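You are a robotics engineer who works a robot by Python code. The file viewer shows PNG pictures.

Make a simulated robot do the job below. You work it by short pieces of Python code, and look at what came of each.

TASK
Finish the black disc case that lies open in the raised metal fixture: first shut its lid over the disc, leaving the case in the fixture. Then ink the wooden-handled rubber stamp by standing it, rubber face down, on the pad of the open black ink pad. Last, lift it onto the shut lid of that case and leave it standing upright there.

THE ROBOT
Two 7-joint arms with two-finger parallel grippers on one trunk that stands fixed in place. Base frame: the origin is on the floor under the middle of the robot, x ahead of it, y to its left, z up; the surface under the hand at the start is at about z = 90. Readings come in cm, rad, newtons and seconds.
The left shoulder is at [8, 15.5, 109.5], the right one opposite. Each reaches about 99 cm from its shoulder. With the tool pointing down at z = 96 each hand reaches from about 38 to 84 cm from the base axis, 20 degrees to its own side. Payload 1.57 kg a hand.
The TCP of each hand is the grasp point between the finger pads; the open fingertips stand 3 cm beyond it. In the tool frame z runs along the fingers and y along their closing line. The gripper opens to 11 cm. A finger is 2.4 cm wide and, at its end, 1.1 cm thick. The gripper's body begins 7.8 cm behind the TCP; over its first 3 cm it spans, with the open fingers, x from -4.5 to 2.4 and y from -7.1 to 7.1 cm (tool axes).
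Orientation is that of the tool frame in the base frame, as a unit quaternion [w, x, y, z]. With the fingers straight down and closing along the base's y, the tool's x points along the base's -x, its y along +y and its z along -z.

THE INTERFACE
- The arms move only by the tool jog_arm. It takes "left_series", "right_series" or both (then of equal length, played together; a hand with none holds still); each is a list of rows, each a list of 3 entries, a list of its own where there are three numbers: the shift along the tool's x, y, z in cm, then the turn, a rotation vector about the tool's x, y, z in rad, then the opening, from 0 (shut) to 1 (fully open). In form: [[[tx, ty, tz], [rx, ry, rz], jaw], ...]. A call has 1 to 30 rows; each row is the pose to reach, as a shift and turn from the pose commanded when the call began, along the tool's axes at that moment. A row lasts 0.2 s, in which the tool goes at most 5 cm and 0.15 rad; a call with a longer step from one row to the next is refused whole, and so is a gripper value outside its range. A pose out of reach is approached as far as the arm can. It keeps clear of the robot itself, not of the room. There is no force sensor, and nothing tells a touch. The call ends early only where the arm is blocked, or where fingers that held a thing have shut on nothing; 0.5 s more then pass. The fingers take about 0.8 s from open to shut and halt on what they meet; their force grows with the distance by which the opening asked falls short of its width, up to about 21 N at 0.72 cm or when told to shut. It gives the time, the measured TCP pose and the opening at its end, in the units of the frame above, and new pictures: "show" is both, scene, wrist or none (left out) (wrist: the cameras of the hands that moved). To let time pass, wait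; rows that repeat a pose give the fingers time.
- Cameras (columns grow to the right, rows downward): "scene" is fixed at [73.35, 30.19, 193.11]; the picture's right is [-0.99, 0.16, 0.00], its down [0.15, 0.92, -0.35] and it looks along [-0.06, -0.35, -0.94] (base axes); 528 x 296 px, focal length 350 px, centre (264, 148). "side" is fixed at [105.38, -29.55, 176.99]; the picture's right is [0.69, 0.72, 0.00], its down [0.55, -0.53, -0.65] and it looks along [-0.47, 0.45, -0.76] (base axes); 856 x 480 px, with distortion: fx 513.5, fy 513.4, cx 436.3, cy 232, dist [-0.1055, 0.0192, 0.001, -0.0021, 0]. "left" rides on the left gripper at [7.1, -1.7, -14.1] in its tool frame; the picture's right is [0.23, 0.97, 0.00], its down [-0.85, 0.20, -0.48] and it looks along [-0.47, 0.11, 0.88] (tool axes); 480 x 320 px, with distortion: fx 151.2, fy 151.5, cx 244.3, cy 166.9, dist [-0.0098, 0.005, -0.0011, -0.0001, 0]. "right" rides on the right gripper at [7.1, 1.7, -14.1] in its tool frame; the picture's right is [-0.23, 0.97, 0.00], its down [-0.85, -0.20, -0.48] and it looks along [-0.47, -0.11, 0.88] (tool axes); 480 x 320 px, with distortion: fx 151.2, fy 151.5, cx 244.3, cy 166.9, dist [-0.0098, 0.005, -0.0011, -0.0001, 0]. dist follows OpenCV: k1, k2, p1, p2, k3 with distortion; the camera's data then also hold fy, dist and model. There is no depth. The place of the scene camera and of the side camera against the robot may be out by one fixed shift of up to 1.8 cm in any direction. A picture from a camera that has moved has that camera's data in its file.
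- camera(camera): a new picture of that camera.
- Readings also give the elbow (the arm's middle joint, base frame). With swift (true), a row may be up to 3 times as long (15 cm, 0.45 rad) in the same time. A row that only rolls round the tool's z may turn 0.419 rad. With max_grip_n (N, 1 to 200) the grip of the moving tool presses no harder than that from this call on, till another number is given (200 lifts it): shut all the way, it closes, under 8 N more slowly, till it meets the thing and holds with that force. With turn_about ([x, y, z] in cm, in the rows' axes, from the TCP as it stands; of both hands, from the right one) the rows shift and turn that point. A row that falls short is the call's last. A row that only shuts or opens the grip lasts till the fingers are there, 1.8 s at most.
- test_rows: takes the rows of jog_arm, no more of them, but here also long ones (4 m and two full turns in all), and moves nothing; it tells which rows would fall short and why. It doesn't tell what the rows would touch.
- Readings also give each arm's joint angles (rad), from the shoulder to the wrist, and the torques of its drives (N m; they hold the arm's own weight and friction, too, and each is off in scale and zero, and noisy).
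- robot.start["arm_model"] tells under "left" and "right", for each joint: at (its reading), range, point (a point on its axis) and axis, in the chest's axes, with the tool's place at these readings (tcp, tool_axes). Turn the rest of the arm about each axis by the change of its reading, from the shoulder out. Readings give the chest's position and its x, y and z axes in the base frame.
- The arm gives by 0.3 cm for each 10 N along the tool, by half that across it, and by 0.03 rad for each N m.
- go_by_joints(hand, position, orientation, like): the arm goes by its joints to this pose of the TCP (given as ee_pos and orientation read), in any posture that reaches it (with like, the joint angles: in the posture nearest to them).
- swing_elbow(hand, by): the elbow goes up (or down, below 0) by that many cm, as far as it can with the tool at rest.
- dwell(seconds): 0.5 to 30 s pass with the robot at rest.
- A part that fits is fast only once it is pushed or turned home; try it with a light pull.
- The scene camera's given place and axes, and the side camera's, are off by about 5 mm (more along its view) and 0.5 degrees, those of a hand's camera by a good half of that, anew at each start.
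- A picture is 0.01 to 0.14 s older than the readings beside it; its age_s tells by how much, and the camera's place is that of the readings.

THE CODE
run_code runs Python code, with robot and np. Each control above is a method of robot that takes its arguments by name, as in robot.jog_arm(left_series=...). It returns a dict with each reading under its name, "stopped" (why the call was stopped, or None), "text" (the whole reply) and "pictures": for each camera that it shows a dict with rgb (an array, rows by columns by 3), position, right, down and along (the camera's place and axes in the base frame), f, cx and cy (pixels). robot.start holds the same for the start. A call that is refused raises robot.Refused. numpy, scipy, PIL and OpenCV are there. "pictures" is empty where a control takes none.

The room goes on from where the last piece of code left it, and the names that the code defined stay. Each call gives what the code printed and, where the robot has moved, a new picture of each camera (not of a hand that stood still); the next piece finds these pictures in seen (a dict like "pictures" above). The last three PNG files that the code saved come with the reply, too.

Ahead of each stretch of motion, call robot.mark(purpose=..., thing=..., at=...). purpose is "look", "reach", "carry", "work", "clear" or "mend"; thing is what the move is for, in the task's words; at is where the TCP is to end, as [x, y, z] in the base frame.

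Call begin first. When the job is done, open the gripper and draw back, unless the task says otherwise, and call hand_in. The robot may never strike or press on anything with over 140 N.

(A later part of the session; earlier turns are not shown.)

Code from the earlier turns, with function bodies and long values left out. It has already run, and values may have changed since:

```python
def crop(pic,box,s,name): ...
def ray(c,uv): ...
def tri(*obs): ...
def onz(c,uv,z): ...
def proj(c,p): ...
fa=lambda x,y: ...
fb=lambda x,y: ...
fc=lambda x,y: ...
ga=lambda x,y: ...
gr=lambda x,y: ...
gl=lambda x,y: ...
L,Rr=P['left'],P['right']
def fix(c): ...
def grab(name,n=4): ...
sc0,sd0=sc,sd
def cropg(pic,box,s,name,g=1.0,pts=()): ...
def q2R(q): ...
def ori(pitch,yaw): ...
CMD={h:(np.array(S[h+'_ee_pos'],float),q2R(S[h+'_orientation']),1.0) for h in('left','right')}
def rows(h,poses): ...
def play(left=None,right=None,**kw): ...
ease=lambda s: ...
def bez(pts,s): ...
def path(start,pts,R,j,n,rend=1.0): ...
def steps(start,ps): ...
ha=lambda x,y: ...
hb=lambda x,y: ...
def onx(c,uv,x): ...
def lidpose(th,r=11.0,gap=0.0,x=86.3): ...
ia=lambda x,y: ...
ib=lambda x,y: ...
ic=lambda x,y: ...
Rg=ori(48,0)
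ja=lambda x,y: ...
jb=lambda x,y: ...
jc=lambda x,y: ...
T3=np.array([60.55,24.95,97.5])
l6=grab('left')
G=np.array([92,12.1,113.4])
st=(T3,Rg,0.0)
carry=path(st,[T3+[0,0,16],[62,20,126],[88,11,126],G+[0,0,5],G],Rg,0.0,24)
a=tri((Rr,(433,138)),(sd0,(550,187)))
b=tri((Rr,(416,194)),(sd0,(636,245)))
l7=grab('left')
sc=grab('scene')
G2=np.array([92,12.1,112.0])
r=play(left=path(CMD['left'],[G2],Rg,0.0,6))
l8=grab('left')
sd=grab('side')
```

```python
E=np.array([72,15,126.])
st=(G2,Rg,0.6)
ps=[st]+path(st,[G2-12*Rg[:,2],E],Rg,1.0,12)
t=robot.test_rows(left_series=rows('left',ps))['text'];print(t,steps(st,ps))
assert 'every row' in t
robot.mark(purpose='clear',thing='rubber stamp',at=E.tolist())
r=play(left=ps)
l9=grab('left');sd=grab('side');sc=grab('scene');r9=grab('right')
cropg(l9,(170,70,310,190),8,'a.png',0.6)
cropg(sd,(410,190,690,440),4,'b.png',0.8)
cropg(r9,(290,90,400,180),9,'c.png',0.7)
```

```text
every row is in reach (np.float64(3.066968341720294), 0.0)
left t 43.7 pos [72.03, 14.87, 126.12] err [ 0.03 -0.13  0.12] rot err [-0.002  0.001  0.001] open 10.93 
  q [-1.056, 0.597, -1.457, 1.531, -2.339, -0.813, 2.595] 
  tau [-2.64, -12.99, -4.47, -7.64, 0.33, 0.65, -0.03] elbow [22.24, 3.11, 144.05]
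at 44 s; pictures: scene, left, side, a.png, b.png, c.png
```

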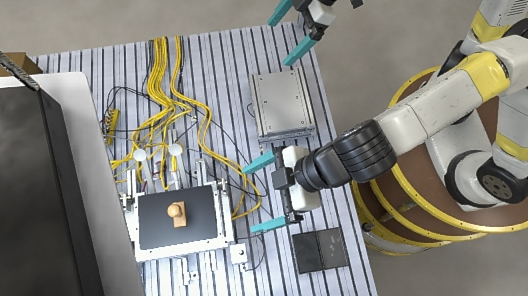

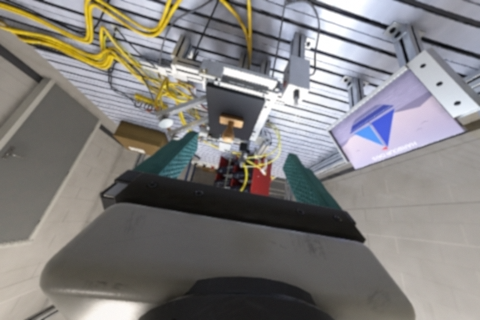

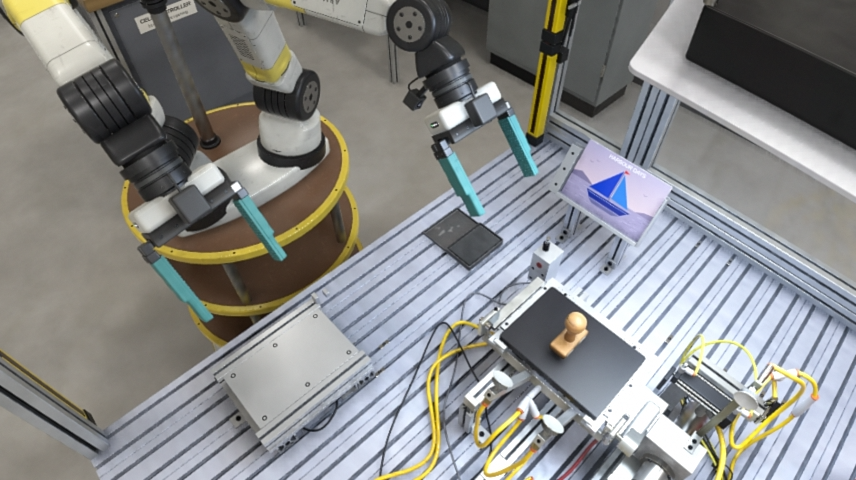

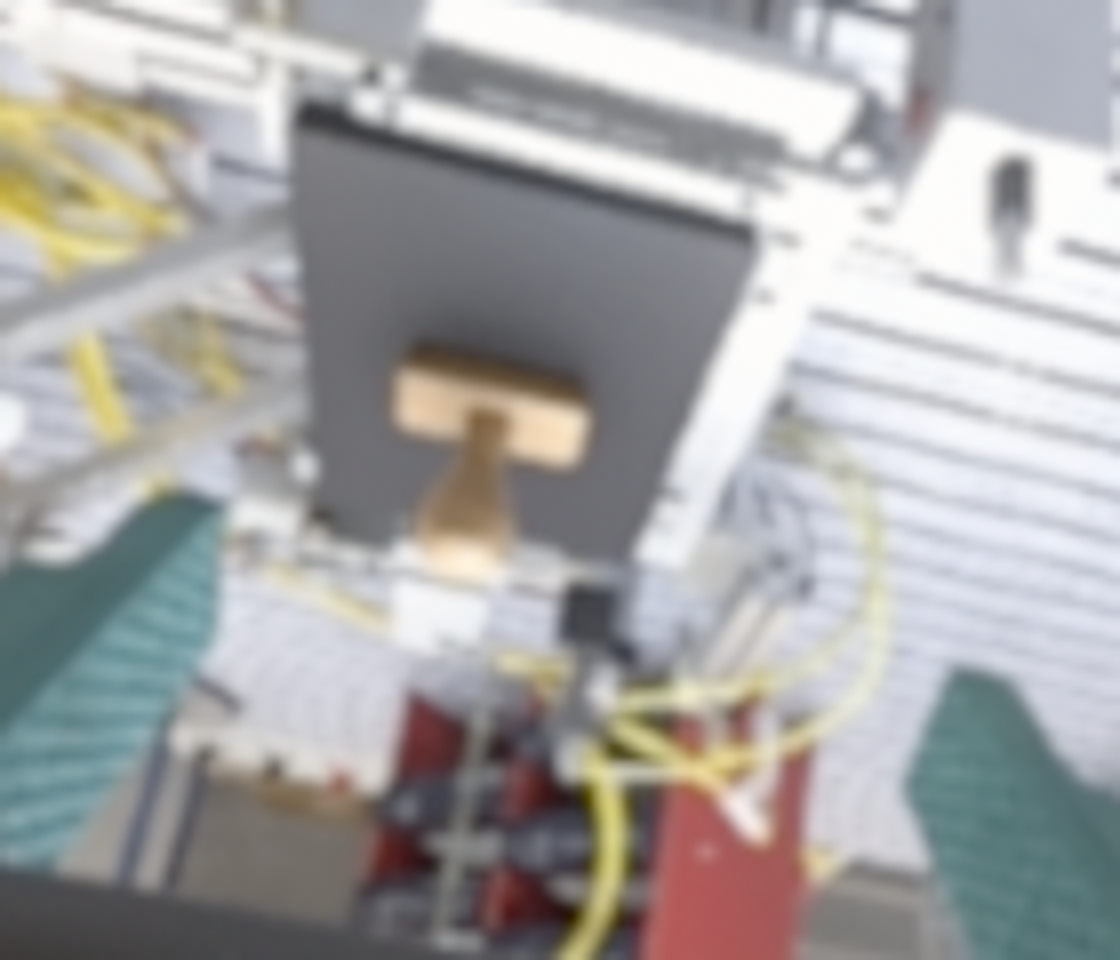

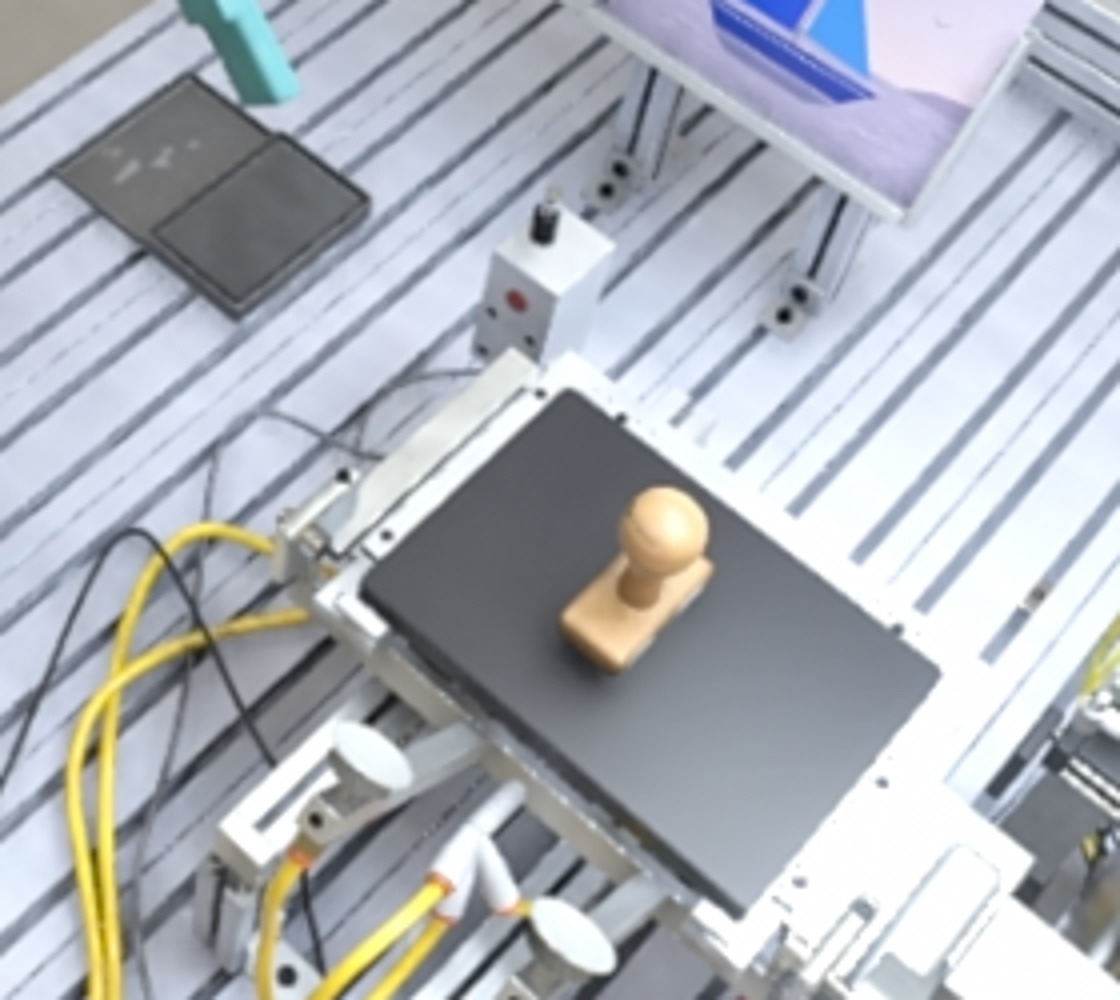

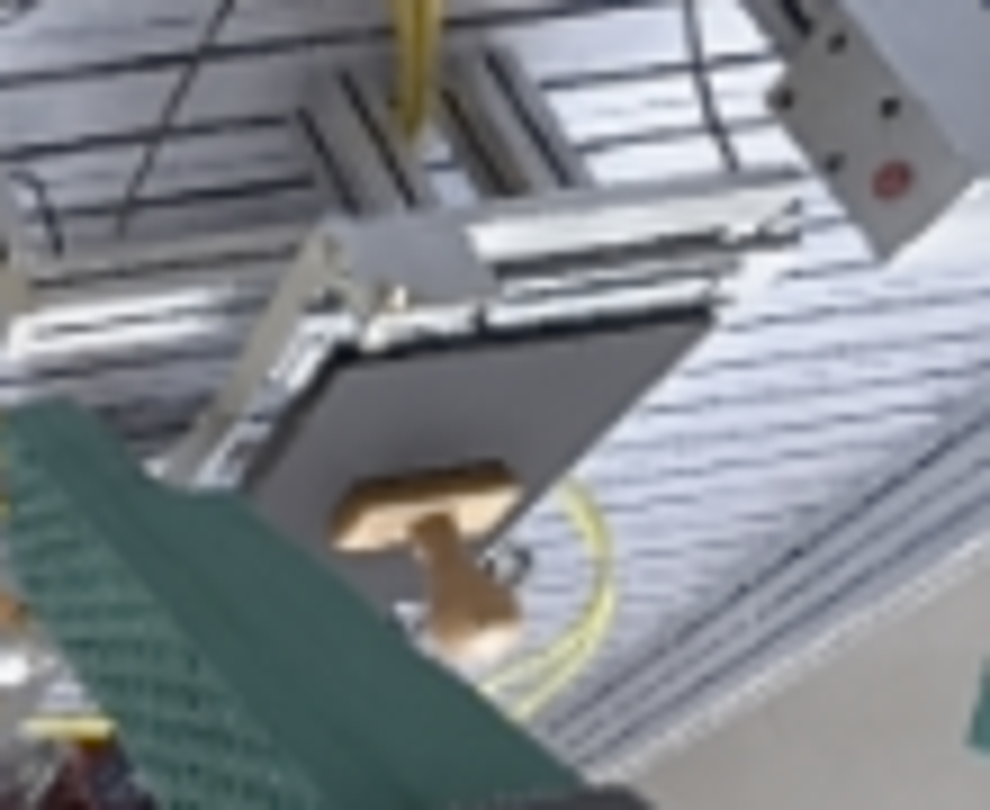

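Request:
hand_in()

```text
Handed in.
```

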